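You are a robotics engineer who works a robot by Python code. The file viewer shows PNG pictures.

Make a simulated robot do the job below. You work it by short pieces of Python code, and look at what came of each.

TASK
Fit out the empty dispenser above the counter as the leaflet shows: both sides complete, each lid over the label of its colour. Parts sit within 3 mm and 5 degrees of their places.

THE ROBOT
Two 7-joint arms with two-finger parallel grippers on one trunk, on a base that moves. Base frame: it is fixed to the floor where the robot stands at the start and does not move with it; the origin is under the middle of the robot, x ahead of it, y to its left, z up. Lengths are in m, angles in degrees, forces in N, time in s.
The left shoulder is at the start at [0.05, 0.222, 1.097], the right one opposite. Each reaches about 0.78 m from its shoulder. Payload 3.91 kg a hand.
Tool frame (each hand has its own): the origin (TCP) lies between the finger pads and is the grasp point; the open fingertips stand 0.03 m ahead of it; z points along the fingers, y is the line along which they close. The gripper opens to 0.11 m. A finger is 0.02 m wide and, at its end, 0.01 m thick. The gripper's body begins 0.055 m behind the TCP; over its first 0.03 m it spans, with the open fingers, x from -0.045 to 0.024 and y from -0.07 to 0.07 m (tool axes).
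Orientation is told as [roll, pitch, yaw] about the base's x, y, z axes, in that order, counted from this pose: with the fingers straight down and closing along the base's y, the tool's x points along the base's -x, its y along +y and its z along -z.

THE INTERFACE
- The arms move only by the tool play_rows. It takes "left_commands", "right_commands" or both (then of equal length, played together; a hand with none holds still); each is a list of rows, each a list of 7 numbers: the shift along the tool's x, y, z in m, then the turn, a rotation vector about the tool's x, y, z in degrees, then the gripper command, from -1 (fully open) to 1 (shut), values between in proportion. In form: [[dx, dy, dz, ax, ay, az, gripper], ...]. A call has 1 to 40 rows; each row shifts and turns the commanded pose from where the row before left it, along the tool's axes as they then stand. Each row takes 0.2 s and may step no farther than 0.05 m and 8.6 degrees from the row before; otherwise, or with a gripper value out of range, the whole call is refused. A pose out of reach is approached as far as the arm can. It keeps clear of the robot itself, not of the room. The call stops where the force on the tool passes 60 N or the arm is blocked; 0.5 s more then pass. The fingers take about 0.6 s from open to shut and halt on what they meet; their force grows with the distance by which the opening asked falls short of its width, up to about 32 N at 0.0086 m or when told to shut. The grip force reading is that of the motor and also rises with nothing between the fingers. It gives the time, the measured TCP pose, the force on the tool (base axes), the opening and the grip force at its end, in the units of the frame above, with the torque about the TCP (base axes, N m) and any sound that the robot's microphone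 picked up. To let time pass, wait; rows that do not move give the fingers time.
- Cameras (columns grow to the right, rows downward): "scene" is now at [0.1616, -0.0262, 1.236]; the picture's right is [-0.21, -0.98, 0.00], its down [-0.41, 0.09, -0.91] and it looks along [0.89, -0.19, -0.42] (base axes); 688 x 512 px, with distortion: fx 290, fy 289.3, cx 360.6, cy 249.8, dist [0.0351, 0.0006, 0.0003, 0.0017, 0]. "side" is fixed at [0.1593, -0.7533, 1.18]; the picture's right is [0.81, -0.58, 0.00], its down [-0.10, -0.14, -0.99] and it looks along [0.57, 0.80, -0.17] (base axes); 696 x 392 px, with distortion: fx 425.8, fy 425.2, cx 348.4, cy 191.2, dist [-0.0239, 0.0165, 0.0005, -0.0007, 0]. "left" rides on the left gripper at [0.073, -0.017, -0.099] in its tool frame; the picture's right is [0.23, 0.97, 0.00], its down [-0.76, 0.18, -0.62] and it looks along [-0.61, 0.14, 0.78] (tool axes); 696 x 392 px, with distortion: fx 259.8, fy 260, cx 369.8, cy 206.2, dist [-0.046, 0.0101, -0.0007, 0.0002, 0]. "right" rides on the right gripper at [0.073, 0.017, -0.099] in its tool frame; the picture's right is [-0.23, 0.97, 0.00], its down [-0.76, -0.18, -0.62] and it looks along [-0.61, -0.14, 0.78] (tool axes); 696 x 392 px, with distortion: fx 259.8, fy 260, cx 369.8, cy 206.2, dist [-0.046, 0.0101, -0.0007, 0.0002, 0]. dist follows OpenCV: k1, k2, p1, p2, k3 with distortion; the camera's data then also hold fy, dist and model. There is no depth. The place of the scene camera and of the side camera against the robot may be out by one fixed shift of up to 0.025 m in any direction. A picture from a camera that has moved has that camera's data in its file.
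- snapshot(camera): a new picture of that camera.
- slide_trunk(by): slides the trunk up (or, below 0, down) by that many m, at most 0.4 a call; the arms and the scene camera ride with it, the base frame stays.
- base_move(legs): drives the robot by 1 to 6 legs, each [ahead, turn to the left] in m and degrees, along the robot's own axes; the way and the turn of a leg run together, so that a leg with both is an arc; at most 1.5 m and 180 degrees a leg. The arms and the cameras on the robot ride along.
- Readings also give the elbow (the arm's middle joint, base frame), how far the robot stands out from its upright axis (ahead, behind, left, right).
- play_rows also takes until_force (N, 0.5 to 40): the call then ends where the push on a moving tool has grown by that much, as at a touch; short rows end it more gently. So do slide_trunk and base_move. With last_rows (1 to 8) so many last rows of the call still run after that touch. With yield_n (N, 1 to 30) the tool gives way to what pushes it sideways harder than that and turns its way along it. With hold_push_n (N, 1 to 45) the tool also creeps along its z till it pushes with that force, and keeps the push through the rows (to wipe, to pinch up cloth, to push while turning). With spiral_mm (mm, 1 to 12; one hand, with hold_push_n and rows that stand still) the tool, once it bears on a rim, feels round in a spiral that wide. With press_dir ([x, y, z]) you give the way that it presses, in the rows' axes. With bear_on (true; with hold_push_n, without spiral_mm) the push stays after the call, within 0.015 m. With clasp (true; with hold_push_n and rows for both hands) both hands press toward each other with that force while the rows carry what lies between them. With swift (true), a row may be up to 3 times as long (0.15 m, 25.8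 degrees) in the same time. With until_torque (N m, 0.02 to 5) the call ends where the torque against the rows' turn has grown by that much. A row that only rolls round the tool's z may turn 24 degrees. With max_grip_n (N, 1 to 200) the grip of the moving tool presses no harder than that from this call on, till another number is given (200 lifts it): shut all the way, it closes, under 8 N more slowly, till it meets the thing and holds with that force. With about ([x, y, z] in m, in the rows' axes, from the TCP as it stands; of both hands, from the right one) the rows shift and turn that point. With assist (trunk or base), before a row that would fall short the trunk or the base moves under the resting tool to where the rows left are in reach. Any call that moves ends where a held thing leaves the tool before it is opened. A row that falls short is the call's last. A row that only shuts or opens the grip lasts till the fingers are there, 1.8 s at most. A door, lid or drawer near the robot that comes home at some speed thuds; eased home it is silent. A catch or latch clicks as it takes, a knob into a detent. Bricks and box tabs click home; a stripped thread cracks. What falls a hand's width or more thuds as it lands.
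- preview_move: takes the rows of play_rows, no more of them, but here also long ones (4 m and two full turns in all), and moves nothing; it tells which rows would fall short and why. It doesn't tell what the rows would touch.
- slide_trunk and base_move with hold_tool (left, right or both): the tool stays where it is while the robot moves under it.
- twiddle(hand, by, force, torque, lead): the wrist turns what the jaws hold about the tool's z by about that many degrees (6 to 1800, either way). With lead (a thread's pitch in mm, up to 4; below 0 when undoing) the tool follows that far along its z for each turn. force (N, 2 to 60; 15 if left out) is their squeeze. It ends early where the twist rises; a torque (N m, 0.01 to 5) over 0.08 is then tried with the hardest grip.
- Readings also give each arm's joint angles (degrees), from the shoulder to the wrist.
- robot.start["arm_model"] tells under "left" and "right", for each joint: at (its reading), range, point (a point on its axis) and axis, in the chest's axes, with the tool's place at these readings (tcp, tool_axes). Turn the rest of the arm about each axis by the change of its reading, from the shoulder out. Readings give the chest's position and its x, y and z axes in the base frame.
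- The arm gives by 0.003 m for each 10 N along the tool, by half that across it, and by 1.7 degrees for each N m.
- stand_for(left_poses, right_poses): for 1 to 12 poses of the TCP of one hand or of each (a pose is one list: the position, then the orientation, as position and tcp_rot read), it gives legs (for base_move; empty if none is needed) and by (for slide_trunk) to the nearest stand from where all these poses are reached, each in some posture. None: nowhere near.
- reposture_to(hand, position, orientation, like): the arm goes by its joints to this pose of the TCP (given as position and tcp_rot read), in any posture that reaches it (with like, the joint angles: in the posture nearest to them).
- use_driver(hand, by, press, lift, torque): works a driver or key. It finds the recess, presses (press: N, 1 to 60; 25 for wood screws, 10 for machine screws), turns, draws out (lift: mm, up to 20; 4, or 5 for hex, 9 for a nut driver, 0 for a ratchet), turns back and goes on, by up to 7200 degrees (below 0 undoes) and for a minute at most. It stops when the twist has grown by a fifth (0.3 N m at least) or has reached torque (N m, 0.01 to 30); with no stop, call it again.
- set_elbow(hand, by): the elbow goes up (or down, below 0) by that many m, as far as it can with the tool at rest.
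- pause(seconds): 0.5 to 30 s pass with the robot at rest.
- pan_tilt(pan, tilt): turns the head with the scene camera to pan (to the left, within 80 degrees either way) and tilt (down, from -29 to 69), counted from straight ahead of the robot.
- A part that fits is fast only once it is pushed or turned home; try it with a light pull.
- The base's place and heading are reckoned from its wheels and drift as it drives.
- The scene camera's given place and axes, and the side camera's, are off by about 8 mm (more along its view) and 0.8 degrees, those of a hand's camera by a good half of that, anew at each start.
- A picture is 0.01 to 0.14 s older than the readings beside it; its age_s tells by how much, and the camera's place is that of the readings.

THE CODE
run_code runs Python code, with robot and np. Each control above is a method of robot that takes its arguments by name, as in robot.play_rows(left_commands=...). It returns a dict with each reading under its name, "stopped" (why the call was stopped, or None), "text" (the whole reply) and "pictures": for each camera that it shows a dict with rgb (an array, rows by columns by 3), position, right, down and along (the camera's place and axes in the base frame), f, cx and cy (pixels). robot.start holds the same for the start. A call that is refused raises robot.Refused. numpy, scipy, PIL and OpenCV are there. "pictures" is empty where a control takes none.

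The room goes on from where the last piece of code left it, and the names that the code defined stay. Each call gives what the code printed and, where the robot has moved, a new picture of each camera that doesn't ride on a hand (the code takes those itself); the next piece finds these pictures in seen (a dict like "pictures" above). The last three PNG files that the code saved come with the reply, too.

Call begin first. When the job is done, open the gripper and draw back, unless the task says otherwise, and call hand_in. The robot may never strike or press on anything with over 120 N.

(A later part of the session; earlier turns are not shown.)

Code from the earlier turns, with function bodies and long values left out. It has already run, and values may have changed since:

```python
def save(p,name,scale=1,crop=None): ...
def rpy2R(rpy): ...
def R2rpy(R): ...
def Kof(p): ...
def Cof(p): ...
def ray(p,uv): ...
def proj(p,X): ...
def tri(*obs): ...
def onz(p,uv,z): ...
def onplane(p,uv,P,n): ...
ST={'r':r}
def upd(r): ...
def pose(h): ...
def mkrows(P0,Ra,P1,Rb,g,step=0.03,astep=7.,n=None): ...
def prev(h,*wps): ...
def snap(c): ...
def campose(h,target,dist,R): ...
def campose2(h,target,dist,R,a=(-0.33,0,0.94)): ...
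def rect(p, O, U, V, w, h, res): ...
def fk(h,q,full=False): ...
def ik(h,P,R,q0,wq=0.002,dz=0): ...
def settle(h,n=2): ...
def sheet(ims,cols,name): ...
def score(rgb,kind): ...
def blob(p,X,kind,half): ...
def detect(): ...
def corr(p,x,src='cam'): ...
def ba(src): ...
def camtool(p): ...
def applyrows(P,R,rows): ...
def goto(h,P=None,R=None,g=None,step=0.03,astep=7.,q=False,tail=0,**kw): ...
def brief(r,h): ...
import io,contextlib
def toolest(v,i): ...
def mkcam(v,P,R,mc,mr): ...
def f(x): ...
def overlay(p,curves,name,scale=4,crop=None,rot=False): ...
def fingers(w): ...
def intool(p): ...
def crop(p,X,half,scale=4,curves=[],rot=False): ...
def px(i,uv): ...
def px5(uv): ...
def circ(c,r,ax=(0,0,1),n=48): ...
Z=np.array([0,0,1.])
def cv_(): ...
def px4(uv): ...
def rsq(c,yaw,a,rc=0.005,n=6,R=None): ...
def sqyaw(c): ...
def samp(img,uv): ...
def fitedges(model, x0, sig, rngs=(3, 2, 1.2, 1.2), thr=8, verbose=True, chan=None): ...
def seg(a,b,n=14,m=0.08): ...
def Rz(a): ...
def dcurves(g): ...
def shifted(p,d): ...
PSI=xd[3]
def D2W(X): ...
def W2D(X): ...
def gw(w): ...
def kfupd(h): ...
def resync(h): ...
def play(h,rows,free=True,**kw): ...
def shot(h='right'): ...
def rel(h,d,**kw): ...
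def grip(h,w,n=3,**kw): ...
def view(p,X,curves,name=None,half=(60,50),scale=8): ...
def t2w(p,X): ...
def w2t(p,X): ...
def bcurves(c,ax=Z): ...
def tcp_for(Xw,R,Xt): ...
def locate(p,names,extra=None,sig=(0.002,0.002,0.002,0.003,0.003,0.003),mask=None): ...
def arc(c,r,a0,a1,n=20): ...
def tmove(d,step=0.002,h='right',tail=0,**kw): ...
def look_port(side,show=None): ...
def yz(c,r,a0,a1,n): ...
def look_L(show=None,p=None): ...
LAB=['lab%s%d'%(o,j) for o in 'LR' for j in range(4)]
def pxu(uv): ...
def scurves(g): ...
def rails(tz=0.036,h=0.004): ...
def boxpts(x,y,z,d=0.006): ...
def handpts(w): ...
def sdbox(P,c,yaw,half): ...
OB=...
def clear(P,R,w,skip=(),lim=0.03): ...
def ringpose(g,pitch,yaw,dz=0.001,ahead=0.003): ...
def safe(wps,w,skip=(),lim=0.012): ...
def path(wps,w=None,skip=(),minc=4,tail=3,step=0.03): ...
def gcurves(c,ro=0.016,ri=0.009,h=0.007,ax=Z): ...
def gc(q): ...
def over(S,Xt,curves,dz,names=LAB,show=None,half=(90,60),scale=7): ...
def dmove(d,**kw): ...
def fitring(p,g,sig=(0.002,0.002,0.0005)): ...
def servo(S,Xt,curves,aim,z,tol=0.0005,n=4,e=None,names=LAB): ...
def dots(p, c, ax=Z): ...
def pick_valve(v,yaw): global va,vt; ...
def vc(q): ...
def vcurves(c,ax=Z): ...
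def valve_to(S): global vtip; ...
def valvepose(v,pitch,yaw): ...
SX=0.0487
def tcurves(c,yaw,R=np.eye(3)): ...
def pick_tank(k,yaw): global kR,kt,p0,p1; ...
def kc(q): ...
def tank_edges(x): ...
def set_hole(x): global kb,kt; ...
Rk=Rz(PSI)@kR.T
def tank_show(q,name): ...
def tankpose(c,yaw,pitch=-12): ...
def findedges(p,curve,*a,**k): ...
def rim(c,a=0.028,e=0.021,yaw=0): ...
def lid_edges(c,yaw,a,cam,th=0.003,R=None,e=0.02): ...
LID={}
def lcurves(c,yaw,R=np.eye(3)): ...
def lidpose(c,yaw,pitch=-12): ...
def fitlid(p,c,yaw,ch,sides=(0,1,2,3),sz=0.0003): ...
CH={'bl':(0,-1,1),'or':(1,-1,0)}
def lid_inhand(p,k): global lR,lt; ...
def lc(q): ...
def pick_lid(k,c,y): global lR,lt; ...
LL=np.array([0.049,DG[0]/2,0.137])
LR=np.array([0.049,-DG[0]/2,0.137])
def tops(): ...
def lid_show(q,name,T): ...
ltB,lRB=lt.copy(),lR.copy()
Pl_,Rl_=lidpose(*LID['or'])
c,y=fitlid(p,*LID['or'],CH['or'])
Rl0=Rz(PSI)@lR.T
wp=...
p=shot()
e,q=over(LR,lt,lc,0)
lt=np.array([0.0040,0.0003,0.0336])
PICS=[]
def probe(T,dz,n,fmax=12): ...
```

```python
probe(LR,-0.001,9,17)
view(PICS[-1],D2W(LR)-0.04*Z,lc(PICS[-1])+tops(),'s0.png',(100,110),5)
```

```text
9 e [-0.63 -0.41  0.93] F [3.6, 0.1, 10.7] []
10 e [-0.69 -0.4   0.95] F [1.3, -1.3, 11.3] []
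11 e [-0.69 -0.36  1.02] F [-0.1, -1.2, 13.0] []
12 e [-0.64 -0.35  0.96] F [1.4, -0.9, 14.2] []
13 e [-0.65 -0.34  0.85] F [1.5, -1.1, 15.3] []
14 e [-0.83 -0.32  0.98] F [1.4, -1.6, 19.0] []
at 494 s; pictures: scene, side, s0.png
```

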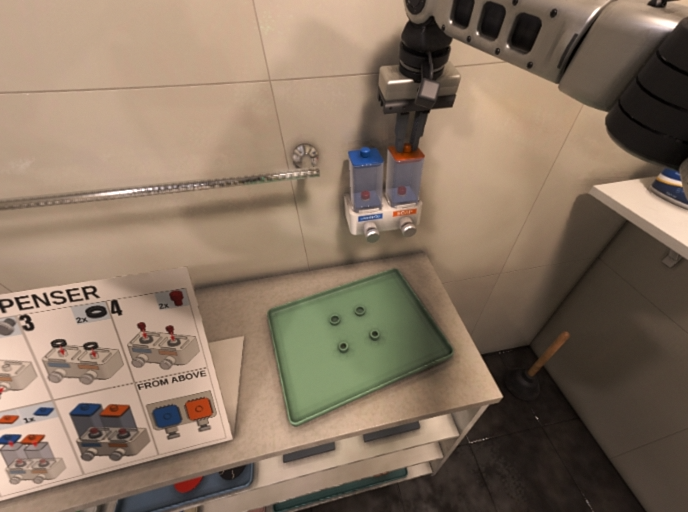

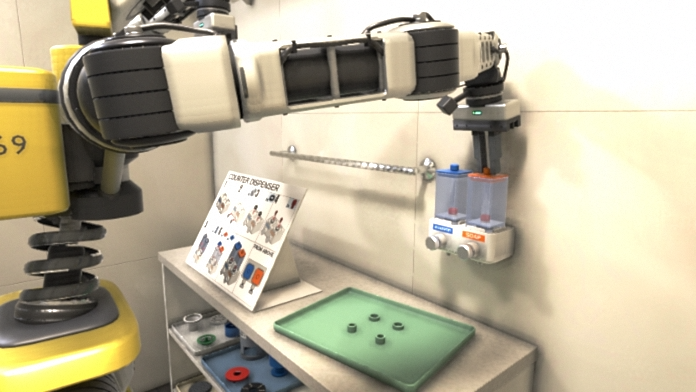

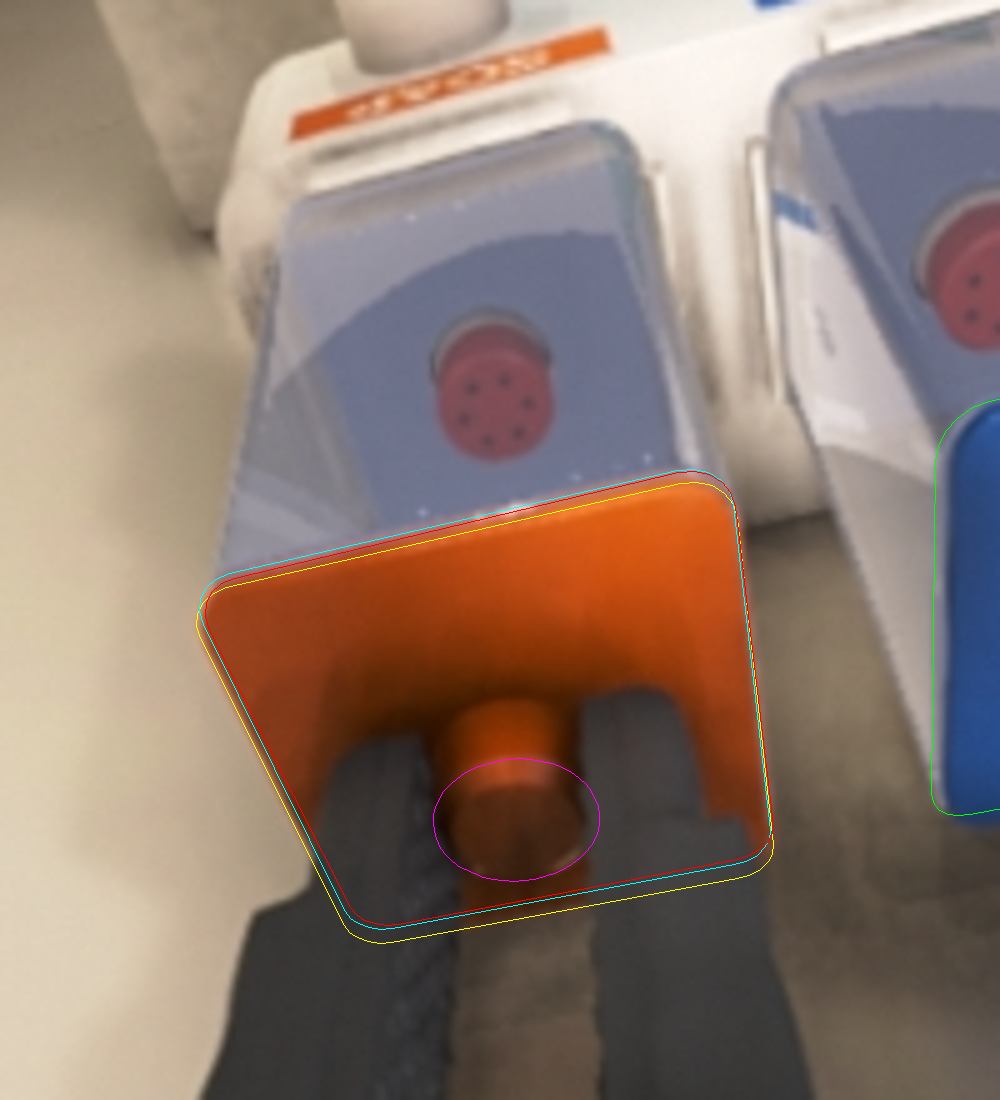

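```python
r=robot.pause(seconds=0.5)
print(r['text'])
```

```text
t: 494.5
left_position: [0.4595, 0.1306, 1.282]
left_tcp_rot: [-0.3, -0.1, 2.1]
left_wrist_force: [-0.1, -0.7, -0.7]
left_mean force: [0.2, 0.03, -0.07]
left_torque: [0.04, -0.02, 0.02]
left_grip_width: 0.1099
left_finger_force: 0.2
left_joint angles: [142.6, 56.0, -94.8, 115.2, -44.8, 110.7, -113.0]
left_elbow: [0.3363, 0.3627, 1.352]
right_position: [0.8305, -0.2682, 1.116]
right_tcp_rot: [-0.1, -12.8, 4.4]
right_wrist_force: [1.5, -1.6, 18.3]
right_mean force: [1.59, -1.27, 19.13]
right_torque: [-0.07, -0.07, 0.01]
right_grip_width: 0.0163
right_finger_force: 32.1
right_joint angles: [98.4, 19.5, -87.2, 46.0, 86.6, -88.0, 24.0]
right_elbow: [0.5333, -0.3908, 1.2529]
trunk travel left (down, up): [-0.449, 0.033]
robot x, y, heading: [0.1914, -0.0989, 1.7]
stands out: [0.668, 0.293, 0.521, 0.363]
chest position: [0.1875, -0.0991, 1.2088]
chest axes: [[0.9994, 0.0334, 0.0018], [-0.0334, 0.9994, -0.0004], [-0.0018, 0.0004, 1.0]]
head pan, tilt: [-10.0, 45.0]
stops so far: 1
at 495 s; pictures: scene, side
```

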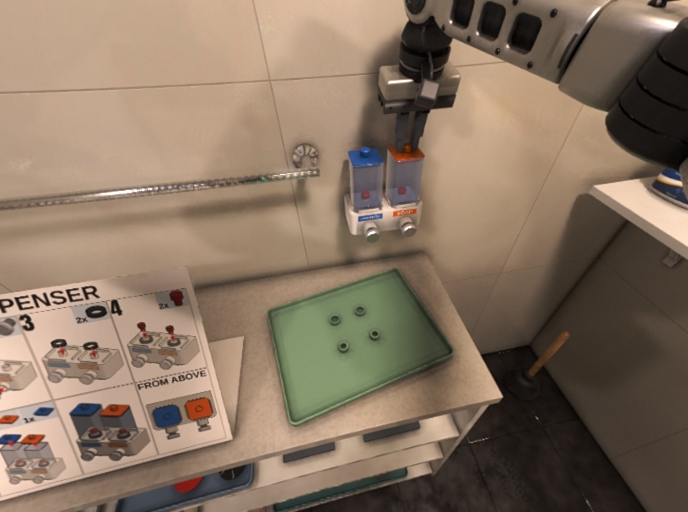

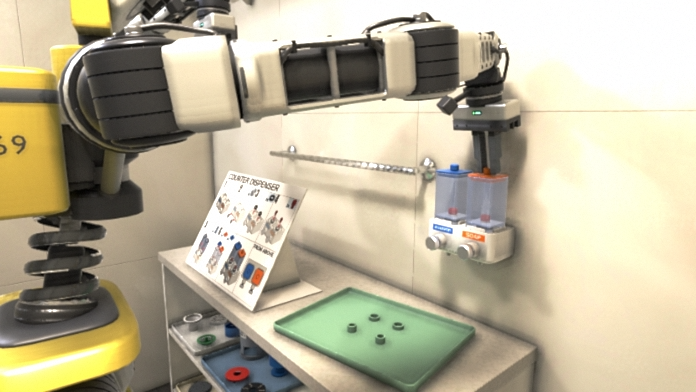

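```python
r=dmove([0,0,0.007],step=0.001,tail=3,free=False)
probe(LR,0.001,4,fmax=30)
```

```text
right pos [0.8308, -0.2682, 1.1161] rot [-0.1, -12.3, 4.4] F [-0.6, -0.8, 6.8] T [-0.02, -0.08, 0.04] w 0.0163 gf 32.3 stop None t 496.6
15 e [-0.44 -0.31  0.74] F [-0.2, 0.3, 5.1] []
16 e [-0.56 -0.28  0.93] F [-0.2, -0.4, 3.6] []
17 e [-0.63 -0.28  1.06] F [0.2, 0.0, 2.7] []
18 e [-0.72  0.43  1.07] F [0.4, -0.3, -0.3] []
at 500 s; pictures: scene, side
```

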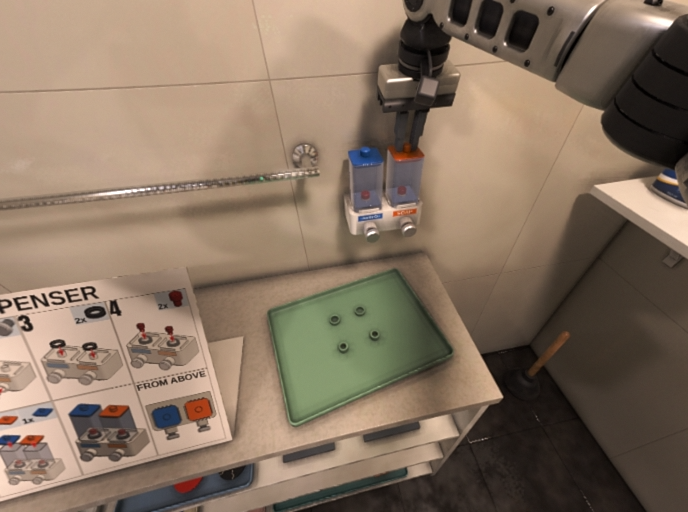

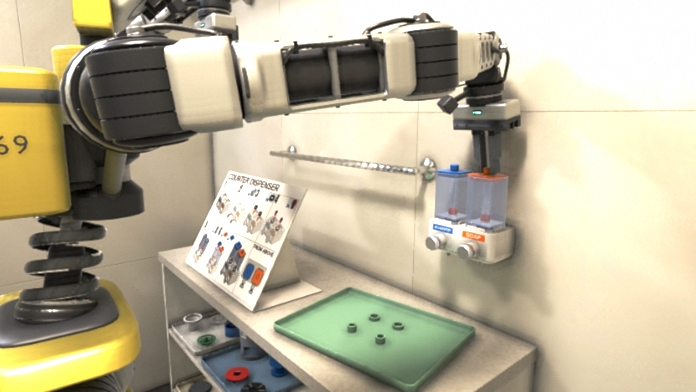

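```python
probe(LR,0.001,2,fmax=2.5)
print(ST['r']['text'])
```

```text
19 e [-0.7   0.45  0.99] F [0.0, 0.2, -0.3] []
20 e [-0.7   0.42  3.1 ] F [-0.5, -0.3, -0.5] []
t: 502.0
left_position: [0.4604, 0.1295, 1.281]
left_tcp_rot: [-0.3, 0.0, 2.1]
left_wrist_force: [-0.3, -0.1, -0.2]
left_mean force: [-0.25, -0.06, 0.15]
left_torque: [0.0, 0.0, -0.03]
left_grip_width: 0.1099
left_finger_force: 0.0
left_joint angles: [142.6, 55.9, -94.8, 115.2, -44.8, 110.7, -113.0]
left_elbow: [0.3363, 0.3627, 1.352]
right_position: [0.8311, -0.2671, 1.1181]
right_tcp_rot: [-0.1, -11.9, 4.4]
right_wrist_force: [-0.5, -0.3, -0.5]
right_mean force: [0.15, -0.02, -0.51]
right_torque: [0.03, -0.01, 0.01]
right_grip_width: 0.0163
right_finger_force: 32.3
right_joint angles: [98.7, 18.8, -86.9, 44.7, 86.8, -89.1, 23.4]
right_elbow: [0.532, -0.3877, 1.2529]
right joints allow a turn about the tool's z of: [150.0, -190.0]
trunk travel left (down, up): [-0.449, 0.033]
robot x, y, heading: [0.1914, -0.0989, 1.7]
stands out: [0.669, 0.293, 0.52, 0.36]
chest position: [0.1896, -0.1, 1.2107]
chest axes: [[0.9994, 0.0334, 0.0], [-0.0334, 0.9994, 0.0], [0.0, 0.0, 1.0]]
head pan, tilt: [-10.0, 45.0]
stops so far: 1
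at 502 s; pictures: scene, side
```

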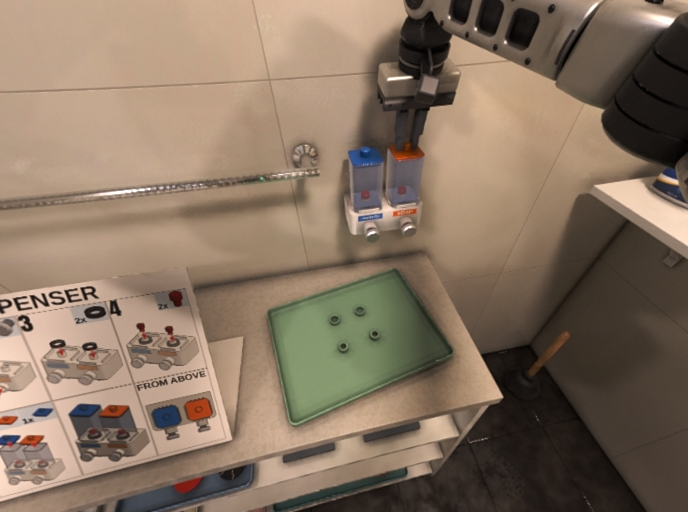

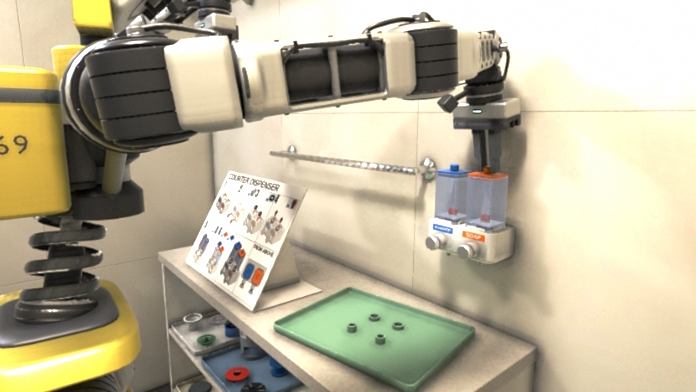

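```python
probe(LR,-0.001,7,fmax=7)
```

```text
21 e [-0.63  0.37  1.87] F [-0.2, -0.6, 0.4] []
22 e [-0.17 -0.41  1.09] F [-0.8, 0.3, 1.8] []
23 e [-0.19 -0.39  1.05] F [0.6, -0.3, 1.5] []
24 e [-0.05 -0.42  0.96] F [1.2, -0.9, 3.6] []
25 e [-0.06 -0.36  0.95] F [0.1, -2.6, 5.3] []
26 e [-0.21 -0.45  0.87] F [0.9, -0.2, 8.2] []
at 507 s; pictures: scene, side
```

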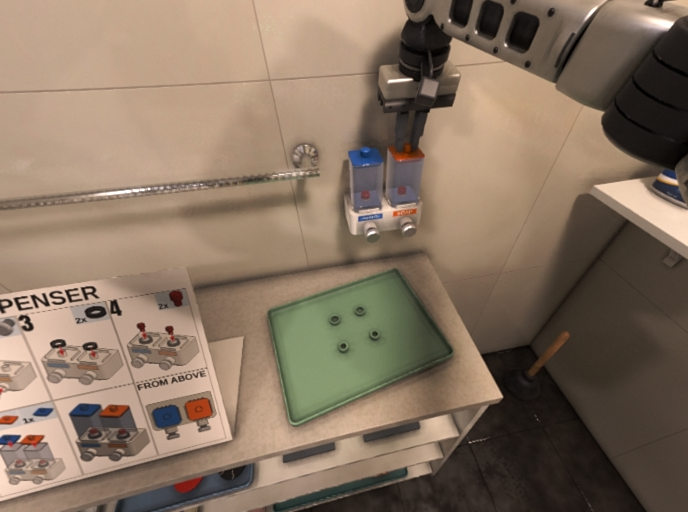

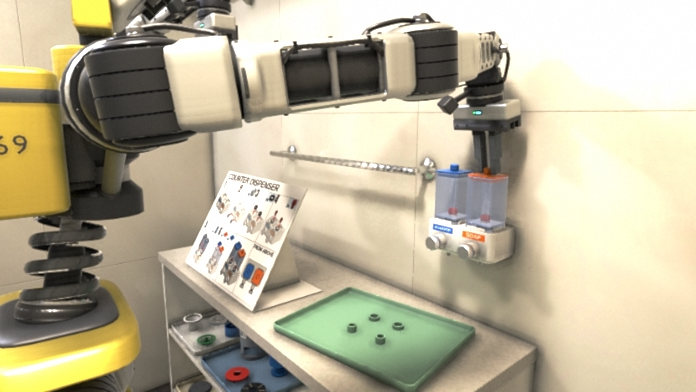

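```python
r=dmove([0,0,0.004],step=0.001,tail=3,free=False)
r=grip('right',0.03,4)
r=dmove([0,0,0.022],step=0.005,tail=2,free=False); resync('right')
print([l for l in r['text'].split('\n') if l.startswith('heard')])
path([([0.75,-0.24,1.14],Rk)],tail=0); path([([0.725,-0.238,1.085],[0,-55,PSI])],0.11)
q=locate(shot(),LAB)
view(q,D2W([SX,0,0.09]),[],'s0.png',(120,110),5)
view(q,D2W([SX,0,0.135]),[],'s1.png',(80,40),8)
```

```text
right pos [0.8329, -0.2687, 1.1166] rot [0.0, -12.0, 4.4] F [0.1, -0.5, 2.1] T [-0.02, -0.08, 0.01] w 0.0163 gf 32.0 stop None t 509.1
right pos [0.8318, -0.2679, 1.115] rot [0.0, -12.0, 4.4] F [0.1, 1.0, 0.6] T [-0.01, -0.02, 0.04] w 0.0306 gf 0.0 stop None t 510.3
right pos [0.8324, -0.2682, 1.1379] rot [0.0, -12.0, 4.4] F [0.0, 0.1, 0.7] T [-0.02, 0.02, -0.03] w 0.0306 gf 0.2 stop None t 511.8
[]
clearance<lim: {}
right pos [0.7477, -0.2387, 1.1395] rot [-0.2, -12.0, 4.9] F [0.0, -0.5, 0.6] T [0.0, -0.03, -0.02] w 0.0306 gf 0.1 stop None t 512.9
clearance<lim: {}
right pos [0.7249, -0.2386, 1.0847] rot [0.2, -54.9, 4.5] F [0.6, 0.7, 0.3] T [-0.02, 0.04, 0.0] w 0.1101 gf 0.0 stop None t 514.9
edges 76 med res px 0.05
at 515 s; pictures: scene, side, s0.png, s1.png
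```

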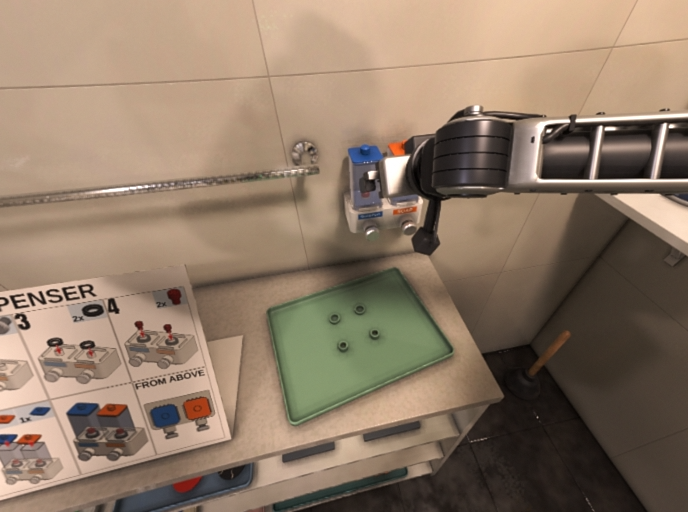

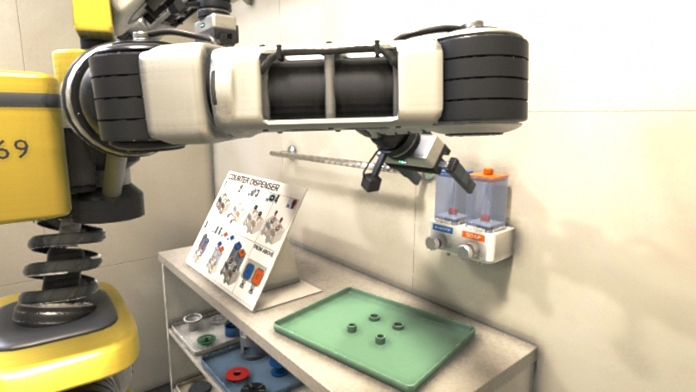

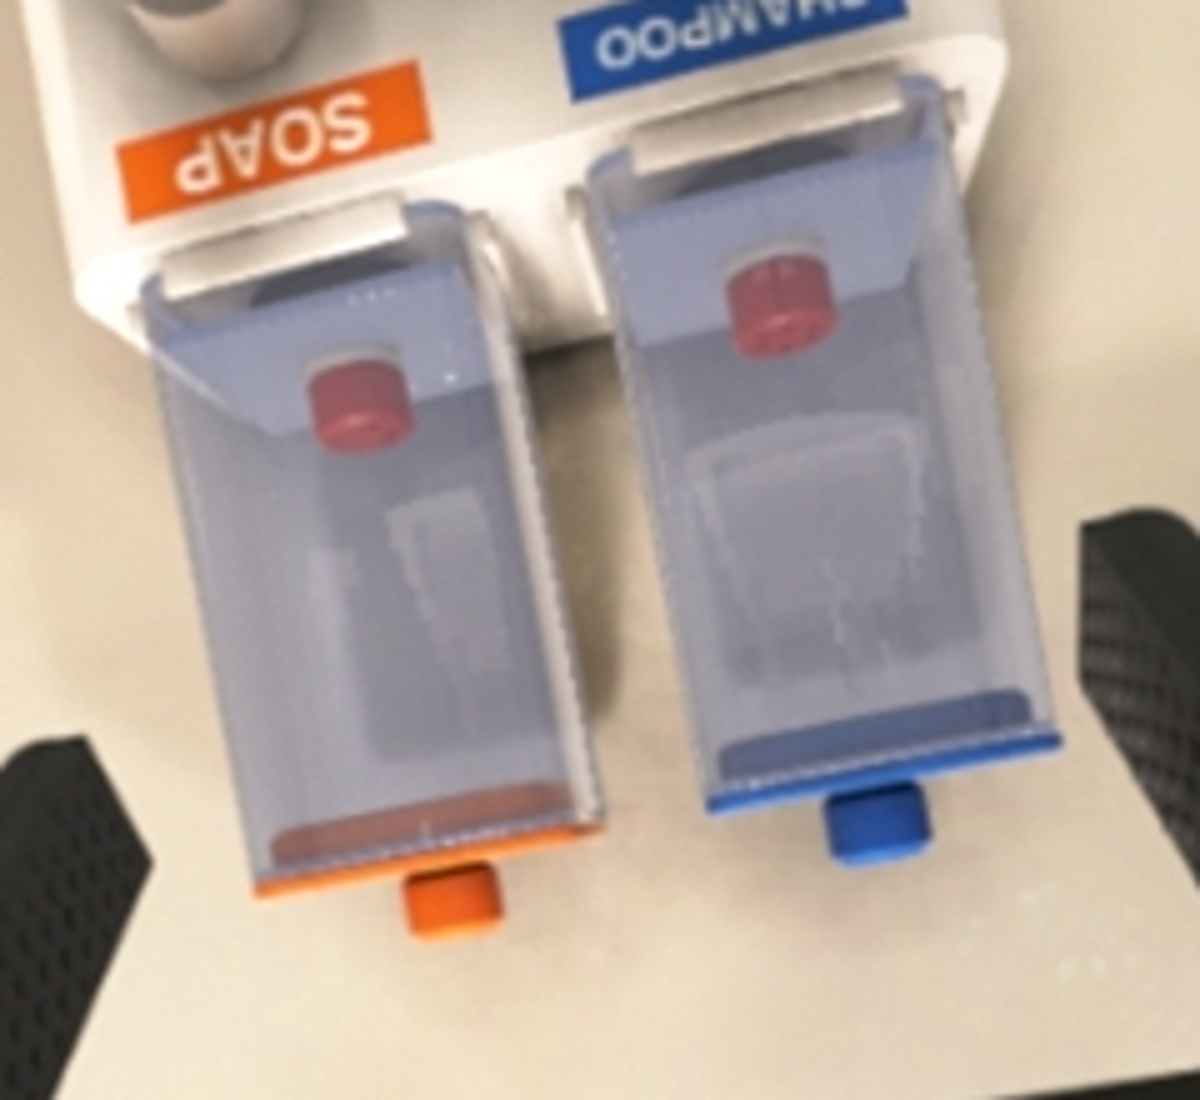

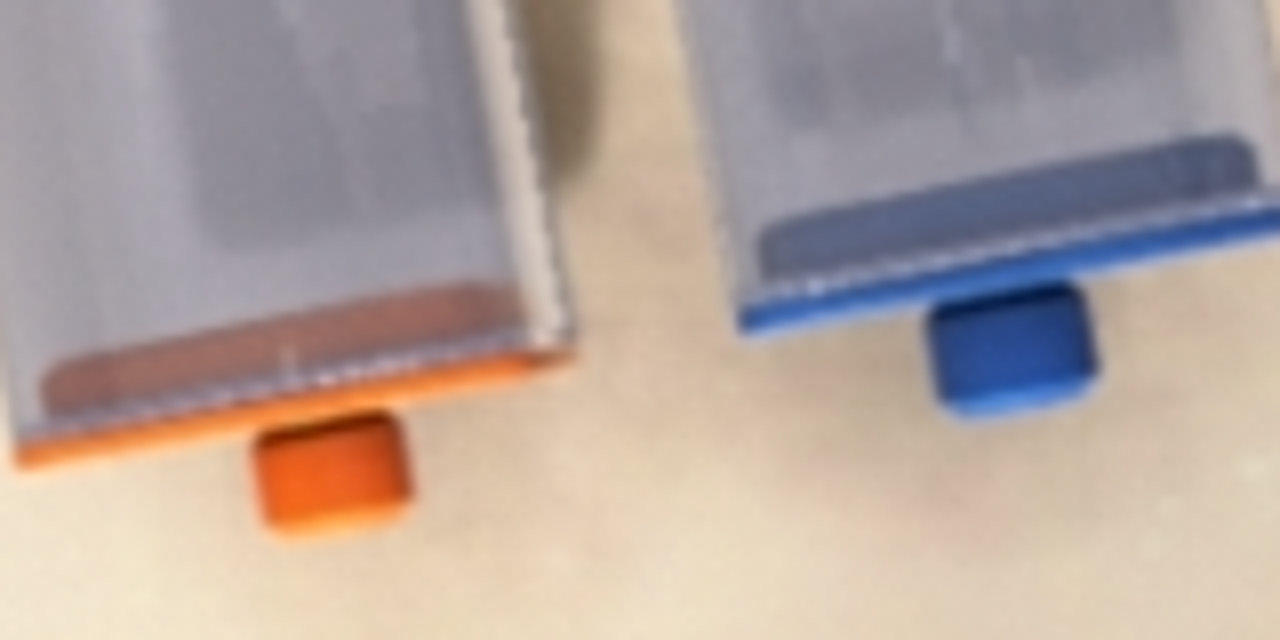

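```python
OB['lidR']=(D2W(LR+[0,0,0.003]),PSI,[0.012,0.012,0.009])
path([([0.75,-0.22,1.14],Rk)],0.03,tail=0)
lt,lR=np.array(ltB),np.array(lRB)
Pb=tcp_for(D2W(LL),Rk if np.shape(Rk)==(3,3) else rpy2R(Rk),lt);print(Pb)
path([([0.79,-0.195,1.145],Rk),(Pb+[0,0,0.025],Rk)],0.03)
e=servo(LL,lt,lc,(0,0),0.022)
q=locate(shot(),LAB)
view(q,D2W(LL),tops(),'s0.png',(90,70),6)
```

```text
clearance<lim: {}
right pos [0.7528, -0.2206, 1.1397] rot [0.1, -11.8, 4.6] F [-0.3, -0.3, -0.3] T [-0.04, 0.0, 0.0] w 0.0298 gf 0.0 stop None t 516.8
[ 0.826  -0.1929  1.1147]
clearance<lim: {}
right pos [0.8259, -0.1944, 1.139] rot [0.0, -11.9, 4.8] F [1.3, 0.1, 0.3] T [0.01, -0.03, 0.01] w 0.0298 gf 0.0 stop None t 518.7
edges 76 med res px 0.089
part rel target (D frame, mm) [-0.95 -1.56 24.58] shift [-0.9 -0.7 -0.2]
edges 76 med res px 0.11
part rel target (D frame, mm) [-0.41  0.57 22.44] shift [-0.3 -0.4  0.4]
edges 76 med res px 0.095
part rel target (D frame, mm) [-0.37  0.56 21.37] shift [-0.4 -0.3 -0.6]
edges 76 med res px 0.103
part rel target (D frame, mm) [-0.43  0.52 21.46] shift [-0.5 -0.2 -0.8]
edges 75 med res px 0.088
part rel target (D frame, mm) [ 1.15 -0.02 21.82] shift [ 0.1 -0.1 -0.5]
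edges 74 med res px 0.093
at 523 s; pictures: scene, side, s0.png
```

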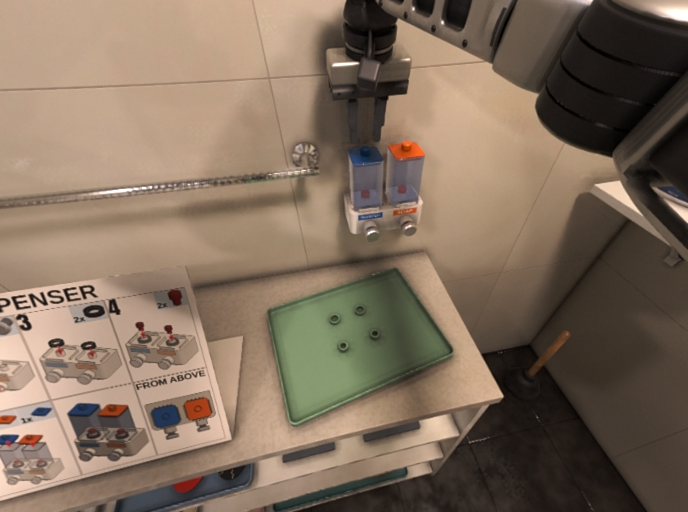

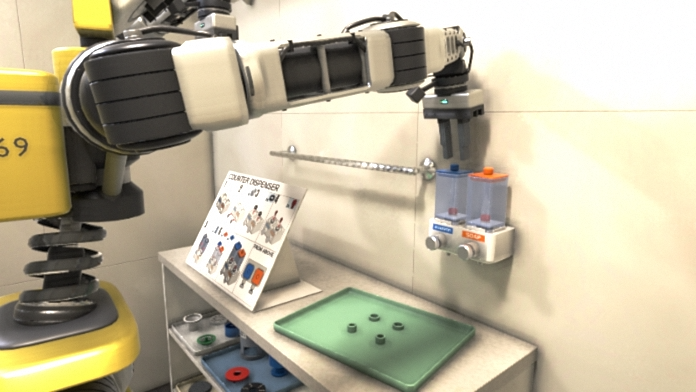

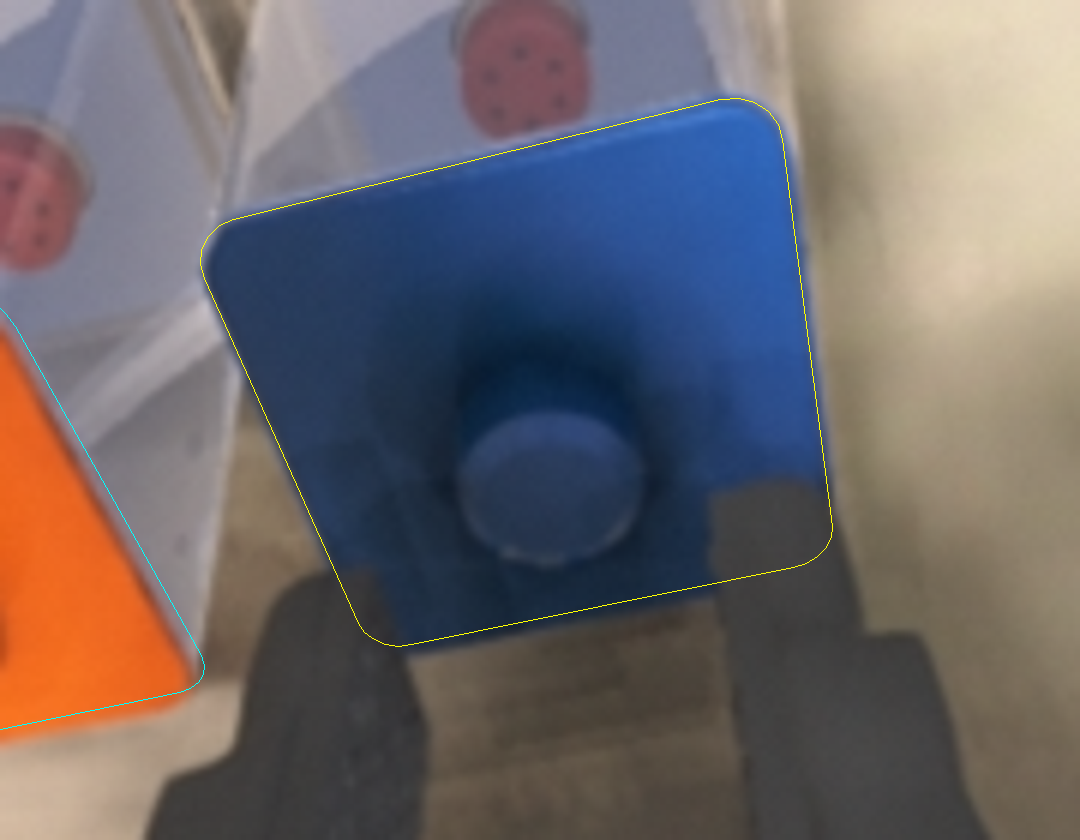

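```python
r=dmove([-0.0005,0,-0.021],step=0.004,tail=3,until_force=3)
e,q=over(LL,lt,lc,0)
r=grip('right',0.023,2);r=grip('right',0.0,5,max_grip_n=200)
e,q=over(LL,lt,lc,0)
r=robot.pause(seconds=0.6);print(r['right_mean force'] if 'right_mean force' in r else r['text'])
probe(LL,0.001,4,fmax=3.0)
```

```text
right pos [0.827, -0.1939, 1.1163] rot [0.0, -11.9, 4.8] F [0.8, 1.0, 0.1] T [0.0, 0.0, 0.01] w 0.0298 gf 0.1 stop None t 524.5
edges 76 med res px 0.096
part rel target (D frame, mm) [ 1.01 -0.54  1.9 ] shift [ 0.2 -0.3  0.1]
right pos [0.827, -0.1939, 1.1163] rot [0.0, -11.9, 4.8] F [0.4, -0.4, 0.8] T [0.0, 0.01, 0.0] w 0.0229 gf 0.1 stop None t 525.3
right pos [0.8269, -0.1938, 1.1164] rot [0.0, -11.9, 4.8] F [-0.1, 0.3, 1.0] T [0.01, -0.02, 0.03] w 0.0166 gf 31.9 stop None t 526.7
edges 76 med res px 0.098
part rel target (D frame, mm) [ 1.01 -0.33  1.9 ] shift [ 0.3 -0.1  0.1]
[0.01, 0.37, 0.15]
27 e [ 1.   -0.29  2.89] F [0.2, 0.2, 0.4] []
28 e [ 1.02 -0.33  3.95] F [-0.6, -0.1, 0.0] []
29 e [ 0.87 -0.14  4.46] F [1.3, -0.4, -0.2] []
30 e [ 0.88 -0.21  5.28] F [1.0, 0.1, 0.0] []
at 531 s; pictures: scene, side
```

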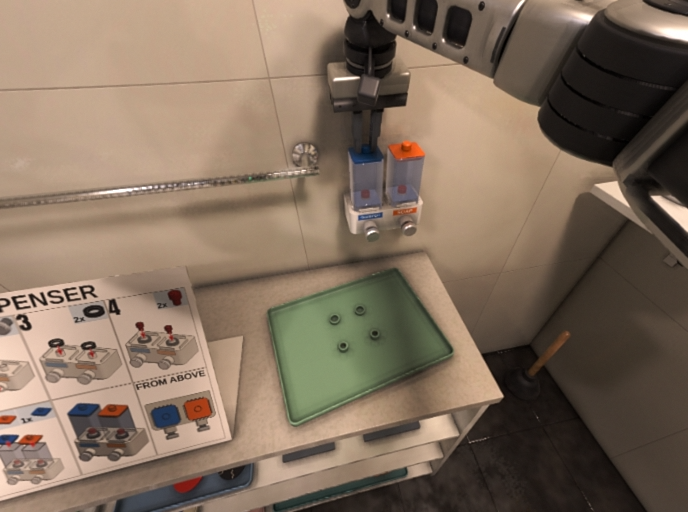

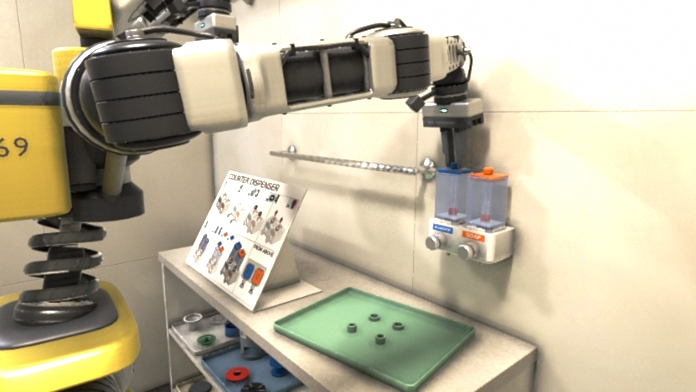

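```python
probe(LL,0.001,3,fmax=3.0)
q=PICS[-1]
view(q,D2W(LL),tops(),'s0.png',(90,70),6)
```

```text
31 e [ 0.95 -0.09  7.2 ] F [-0.3, -0.7, -0.6] []
32 e [ 0.92 -0.12  7.25] F [0.2, 0.0, 0.0] []
33 e [ 0.89 -0.12  8.24] F [-1.0, 0.7, 0.4] []
at 534 s; pictures: scene, side, s0.png
```

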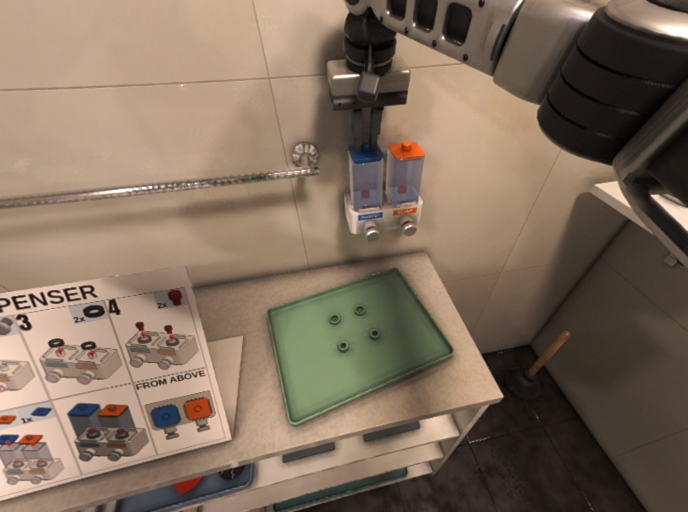

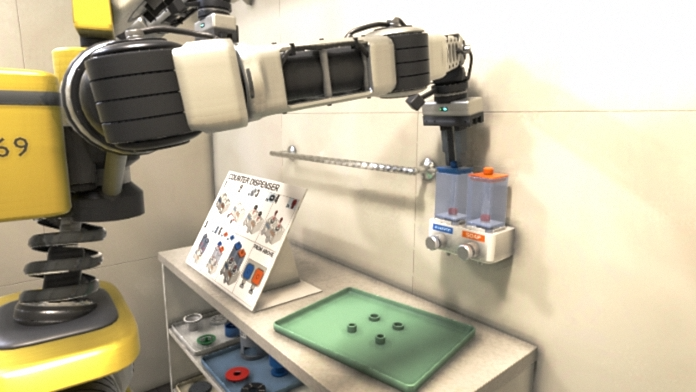

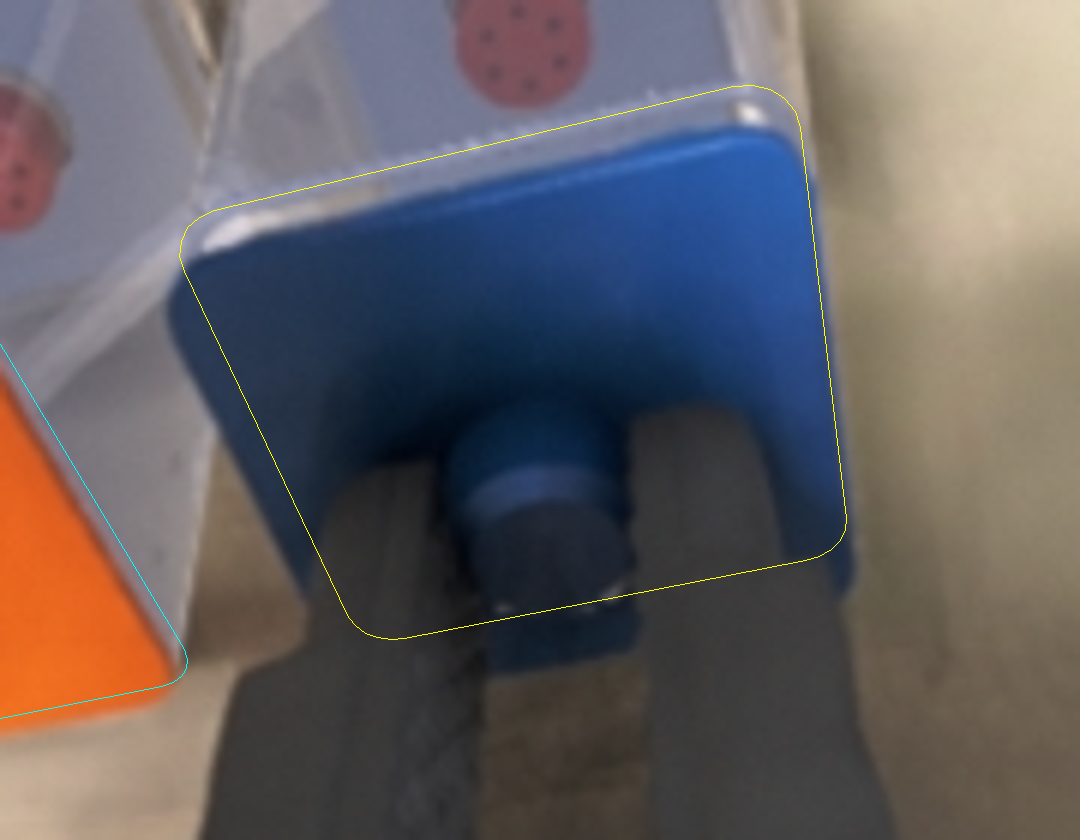

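```python
probe(LL,-0.001,16,fmax=11.5)
q=PICS[-1]
view(q,D2W(LL),tops(),'s0.png',(90,70),6)
```

```text
34 e [ 0.91 -0.09  8.04] F [-0.8, 0.0, 0.3] []
35 e [ 1.   -0.13  7.  ] F [0.0, -0.6, 0.4] []
36 e [ 1.03 -0.23  5.81] F [0.2, -0.7, -0.4] []
37 e [-0.   -0.06  4.94] F [-0.1, 0.9, -0.3] ['heard: pop']
38 e [0.11 0.03 3.69] F [0.6, 0.5, 0.6] []
39 e [ 0.24 -0.08  2.63] F [1.0, 0.5, -0.7] []
40 e [ 0.29 -0.13  2.43] F [-0.1, -0.1, -1.3] []
41 e [ 1.06 -0.26  1.69] F [0.8, 0.3, 1.2] []
42 e [ 1.   -0.02  1.62] F [-0.2, 0.7, 2.1] []
43 e [0.97 0.03 1.54] F [3.2, -0.7, 6.1] ['heard: snap']
44 e [0.96 0.02 1.66] F [1.5, -0.6, 6.7] []
45 e [ 0.7  -0.19  1.78] F [2.3, -0.8, 8.8] []
46 e [ 0.73 -0.19  1.69] F [2.0, -0.4, 11.3] []
47 e [ 0.75 -0.24  1.77] F [1.5, -1.2, 12.0] []
at 546 s; pictures: scene, side, s0.png
```

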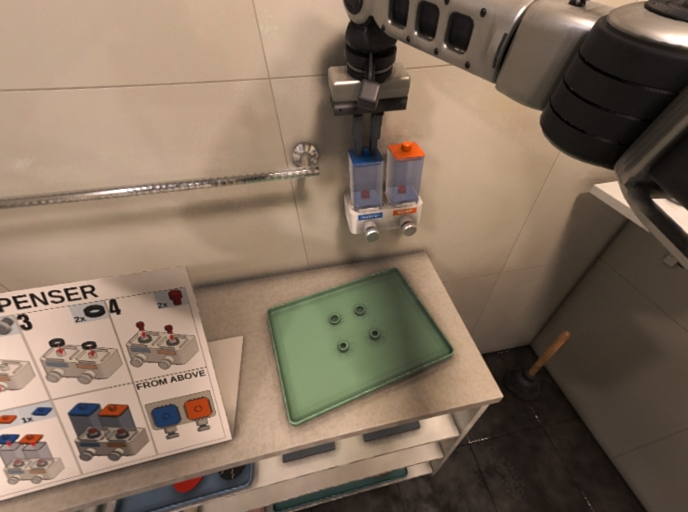

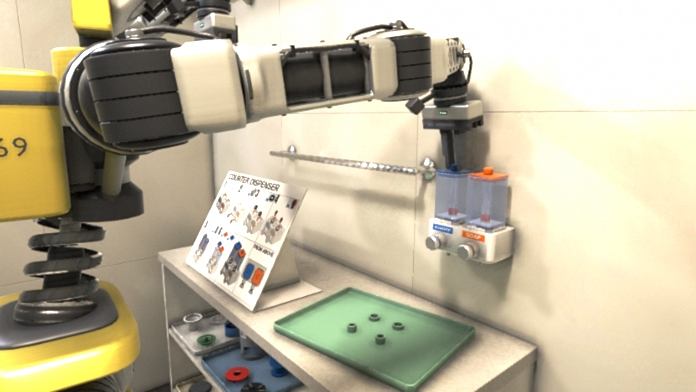

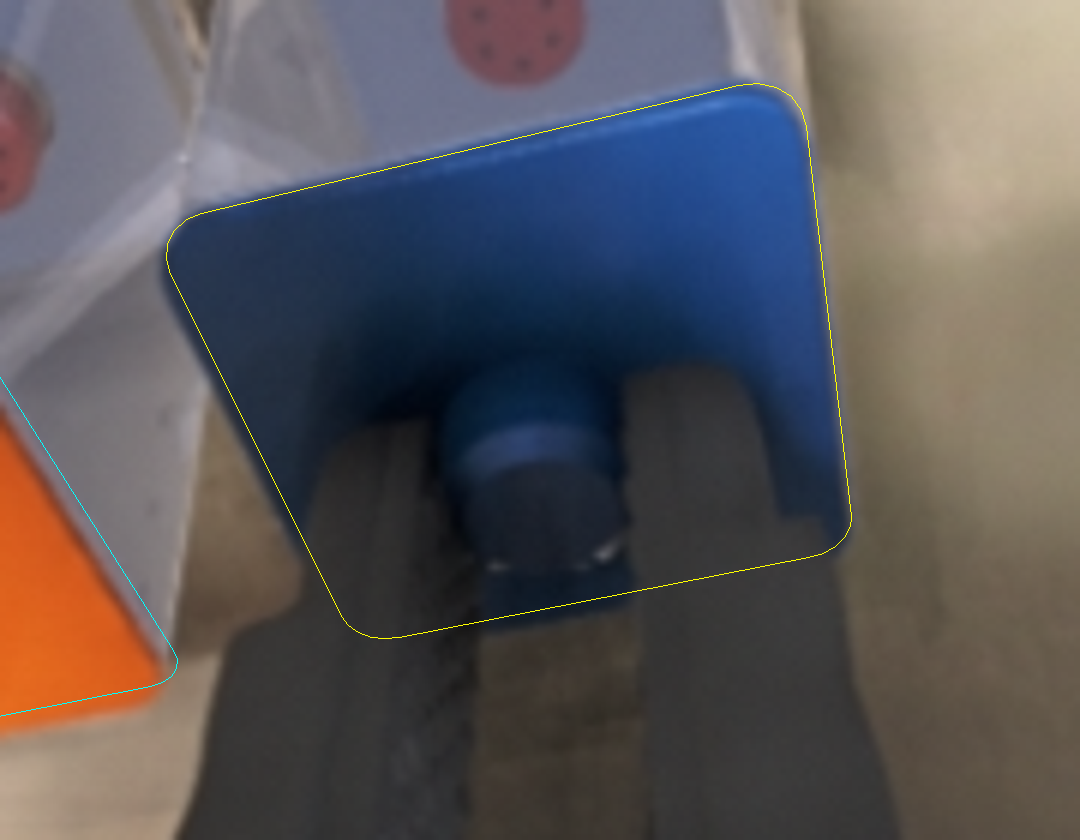

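```python
SOUNDS=[]
def upd(r):
    if 'left_position' in r: ST['r']=r
    for l in r.get('text','').split('\n'):
        if l.startswith('heard'): SOUNDS.append((r.get('t'),l));print('   !!',r.get('t'),l)
    return r
for i in range(8):
    r=dmove([0,0,0.001],step=0.001,tail=3,q=True,free=False)
    print(r['right_position'],r['right_wrist_force'])
    if r['right_wrist_force'][2]<4.5 or SOUNDS: break
print(SOUNDS)
if not SOUNDS:
    r=grip('right',0.03,4)
    r=dmove([0,0,0.024],step=0.004,tail=2,free=False); resync('right')
    q=locate(shot(),LAB)
    view(q,D2W(LL),tops(),'s0.png',(90,70),6)
print(SOUNDS)
```

```text
[0.827, -0.1923, 1.1176] [1.0, -0.2, 9.8]
[0.827, -0.1923, 1.1176] [0.5, -0.4, 8.4]
[0.8271, -0.1923, 1.1176] [1.3, -0.4, 7.2]
[0.8271, -0.1923, 1.1176] [-0.5, -1.0, 5.0]
[0.8271, -0.1923, 1.1176] [0.7, 0.0, 3.5]
[]
right pos [0.8259, -0.1922, 1.1148] rot [0.3, -12.2, 4.6] F [0.0, 1.7, 0.6] T [-0.01, 0.06, 0.0] w 0.0305 gf 0.1 stop None t 552.0
right pos [0.8262, -0.1922, 1.1393] rot [0.3, -12.2, 4.6] F [0.3, 0.0, 1.0] T [-0.01, -0.02, 0.0] w 0.0305 gf 0.1 stop None t 553.9
edges 74 med res px 0.11
[]
at 554 s; pictures: scene, side, s0.png
```

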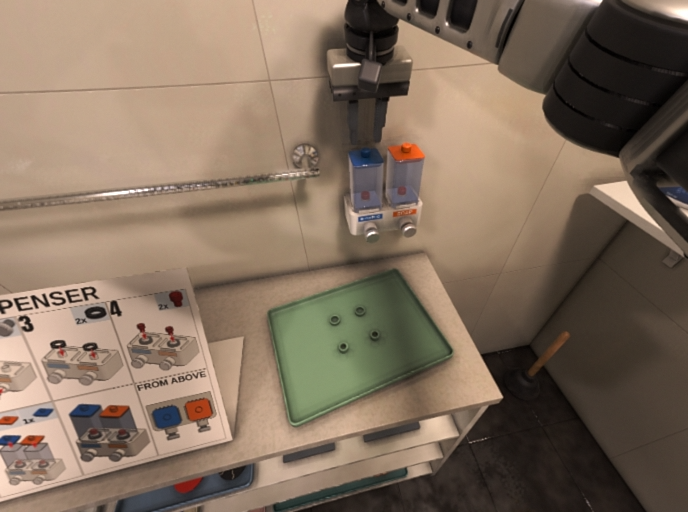

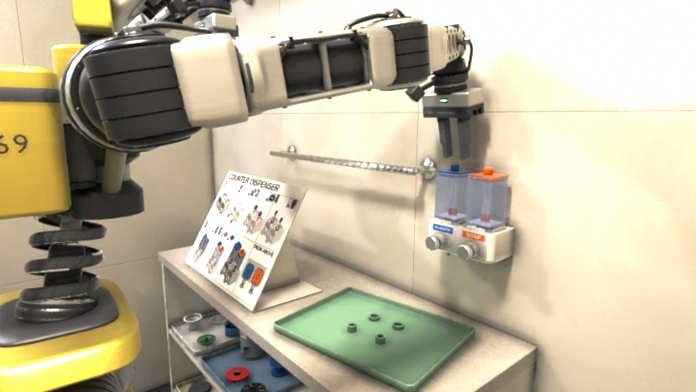

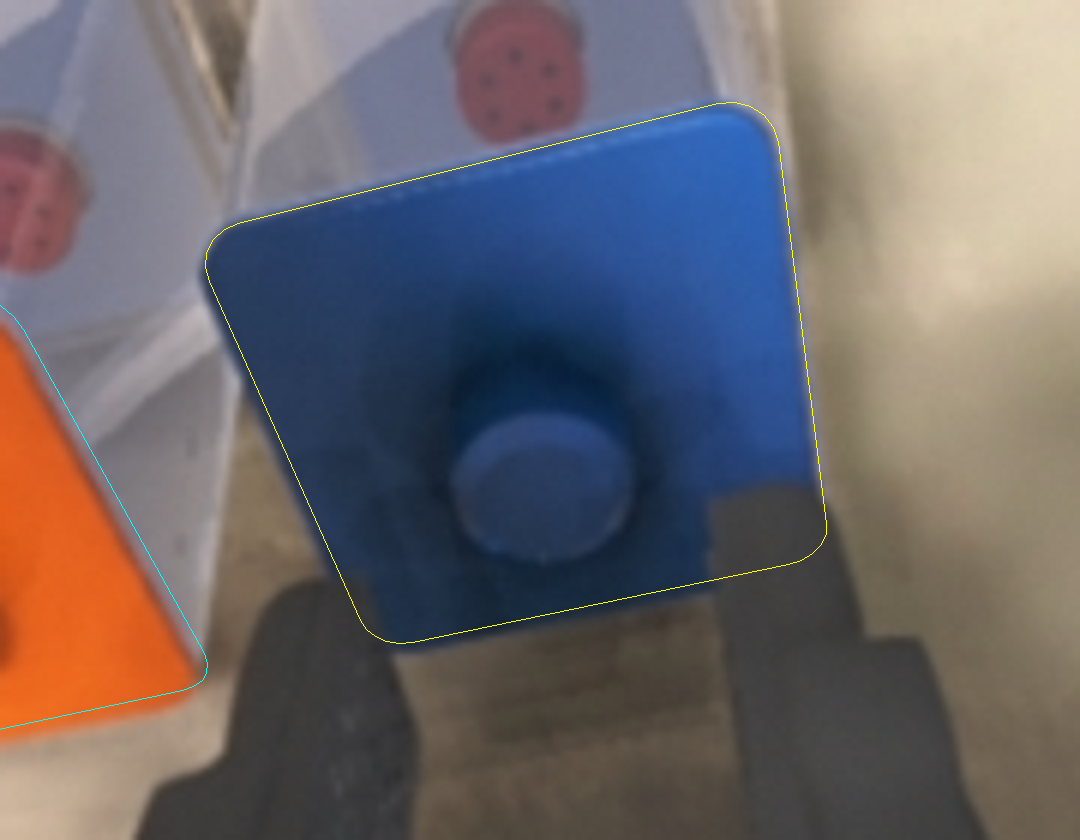

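```python
RK=Rk if np.shape(Rk)==(3,3) else rpy2R(Rk)
kn=LR+np.array([0,0,0.012]); tp=np.array([0.007,0,0.03])
Pk=tcp_for(D2W(kn),RK,tp);print(Pk)
r=dmove([0,0,0.008],tail=0)
path([(Pk+[0,0,0.018],RK)],0.004)
e=servo(kn,tp,lc,(0,0),0.012,tol=0.001)
q=locate(shot(),LAB)
view(q,D2W(LR),tops()+[D2W(circ(kn,Z,0.009))] if False else tops(),'s0.png',(90,70),6)
print(SOUNDS)
```

```text
[ 0.8358 -0.2679  1.1242]
right pos [0.826, -0.193, 1.1472] rot [0.3, -12.2, 4.5] F [-0.5, -0.4, -0.1] T [0.01, 0.01, 0.0] w 0.0305 gf 0.0 stop None t 554.8
clearance<lim: {('body', 'wall'): 11}
right pos [0.8368, -0.2682, 1.1401] rot [0.0, -11.8, 4.6] F [0.6, 0.0, 0.1] T [-0.01, -0.01, 0.0] w 0.0032 gf 0.0 stop None t 556.1
edges 38 med res px 0.093
part rel target (D frame, mm) [ 0.31 -0.62 15.71] shift [-0.2 -0.1 -1.2]
edges 37 med res px 0.1
part rel target (D frame, mm) [-0.36  0.38 13.09] shift [-0.3  0.2 -0.5]
edges 37 med res px 0.083
[]
at 557 s; pictures: scene, side, s0.png
```

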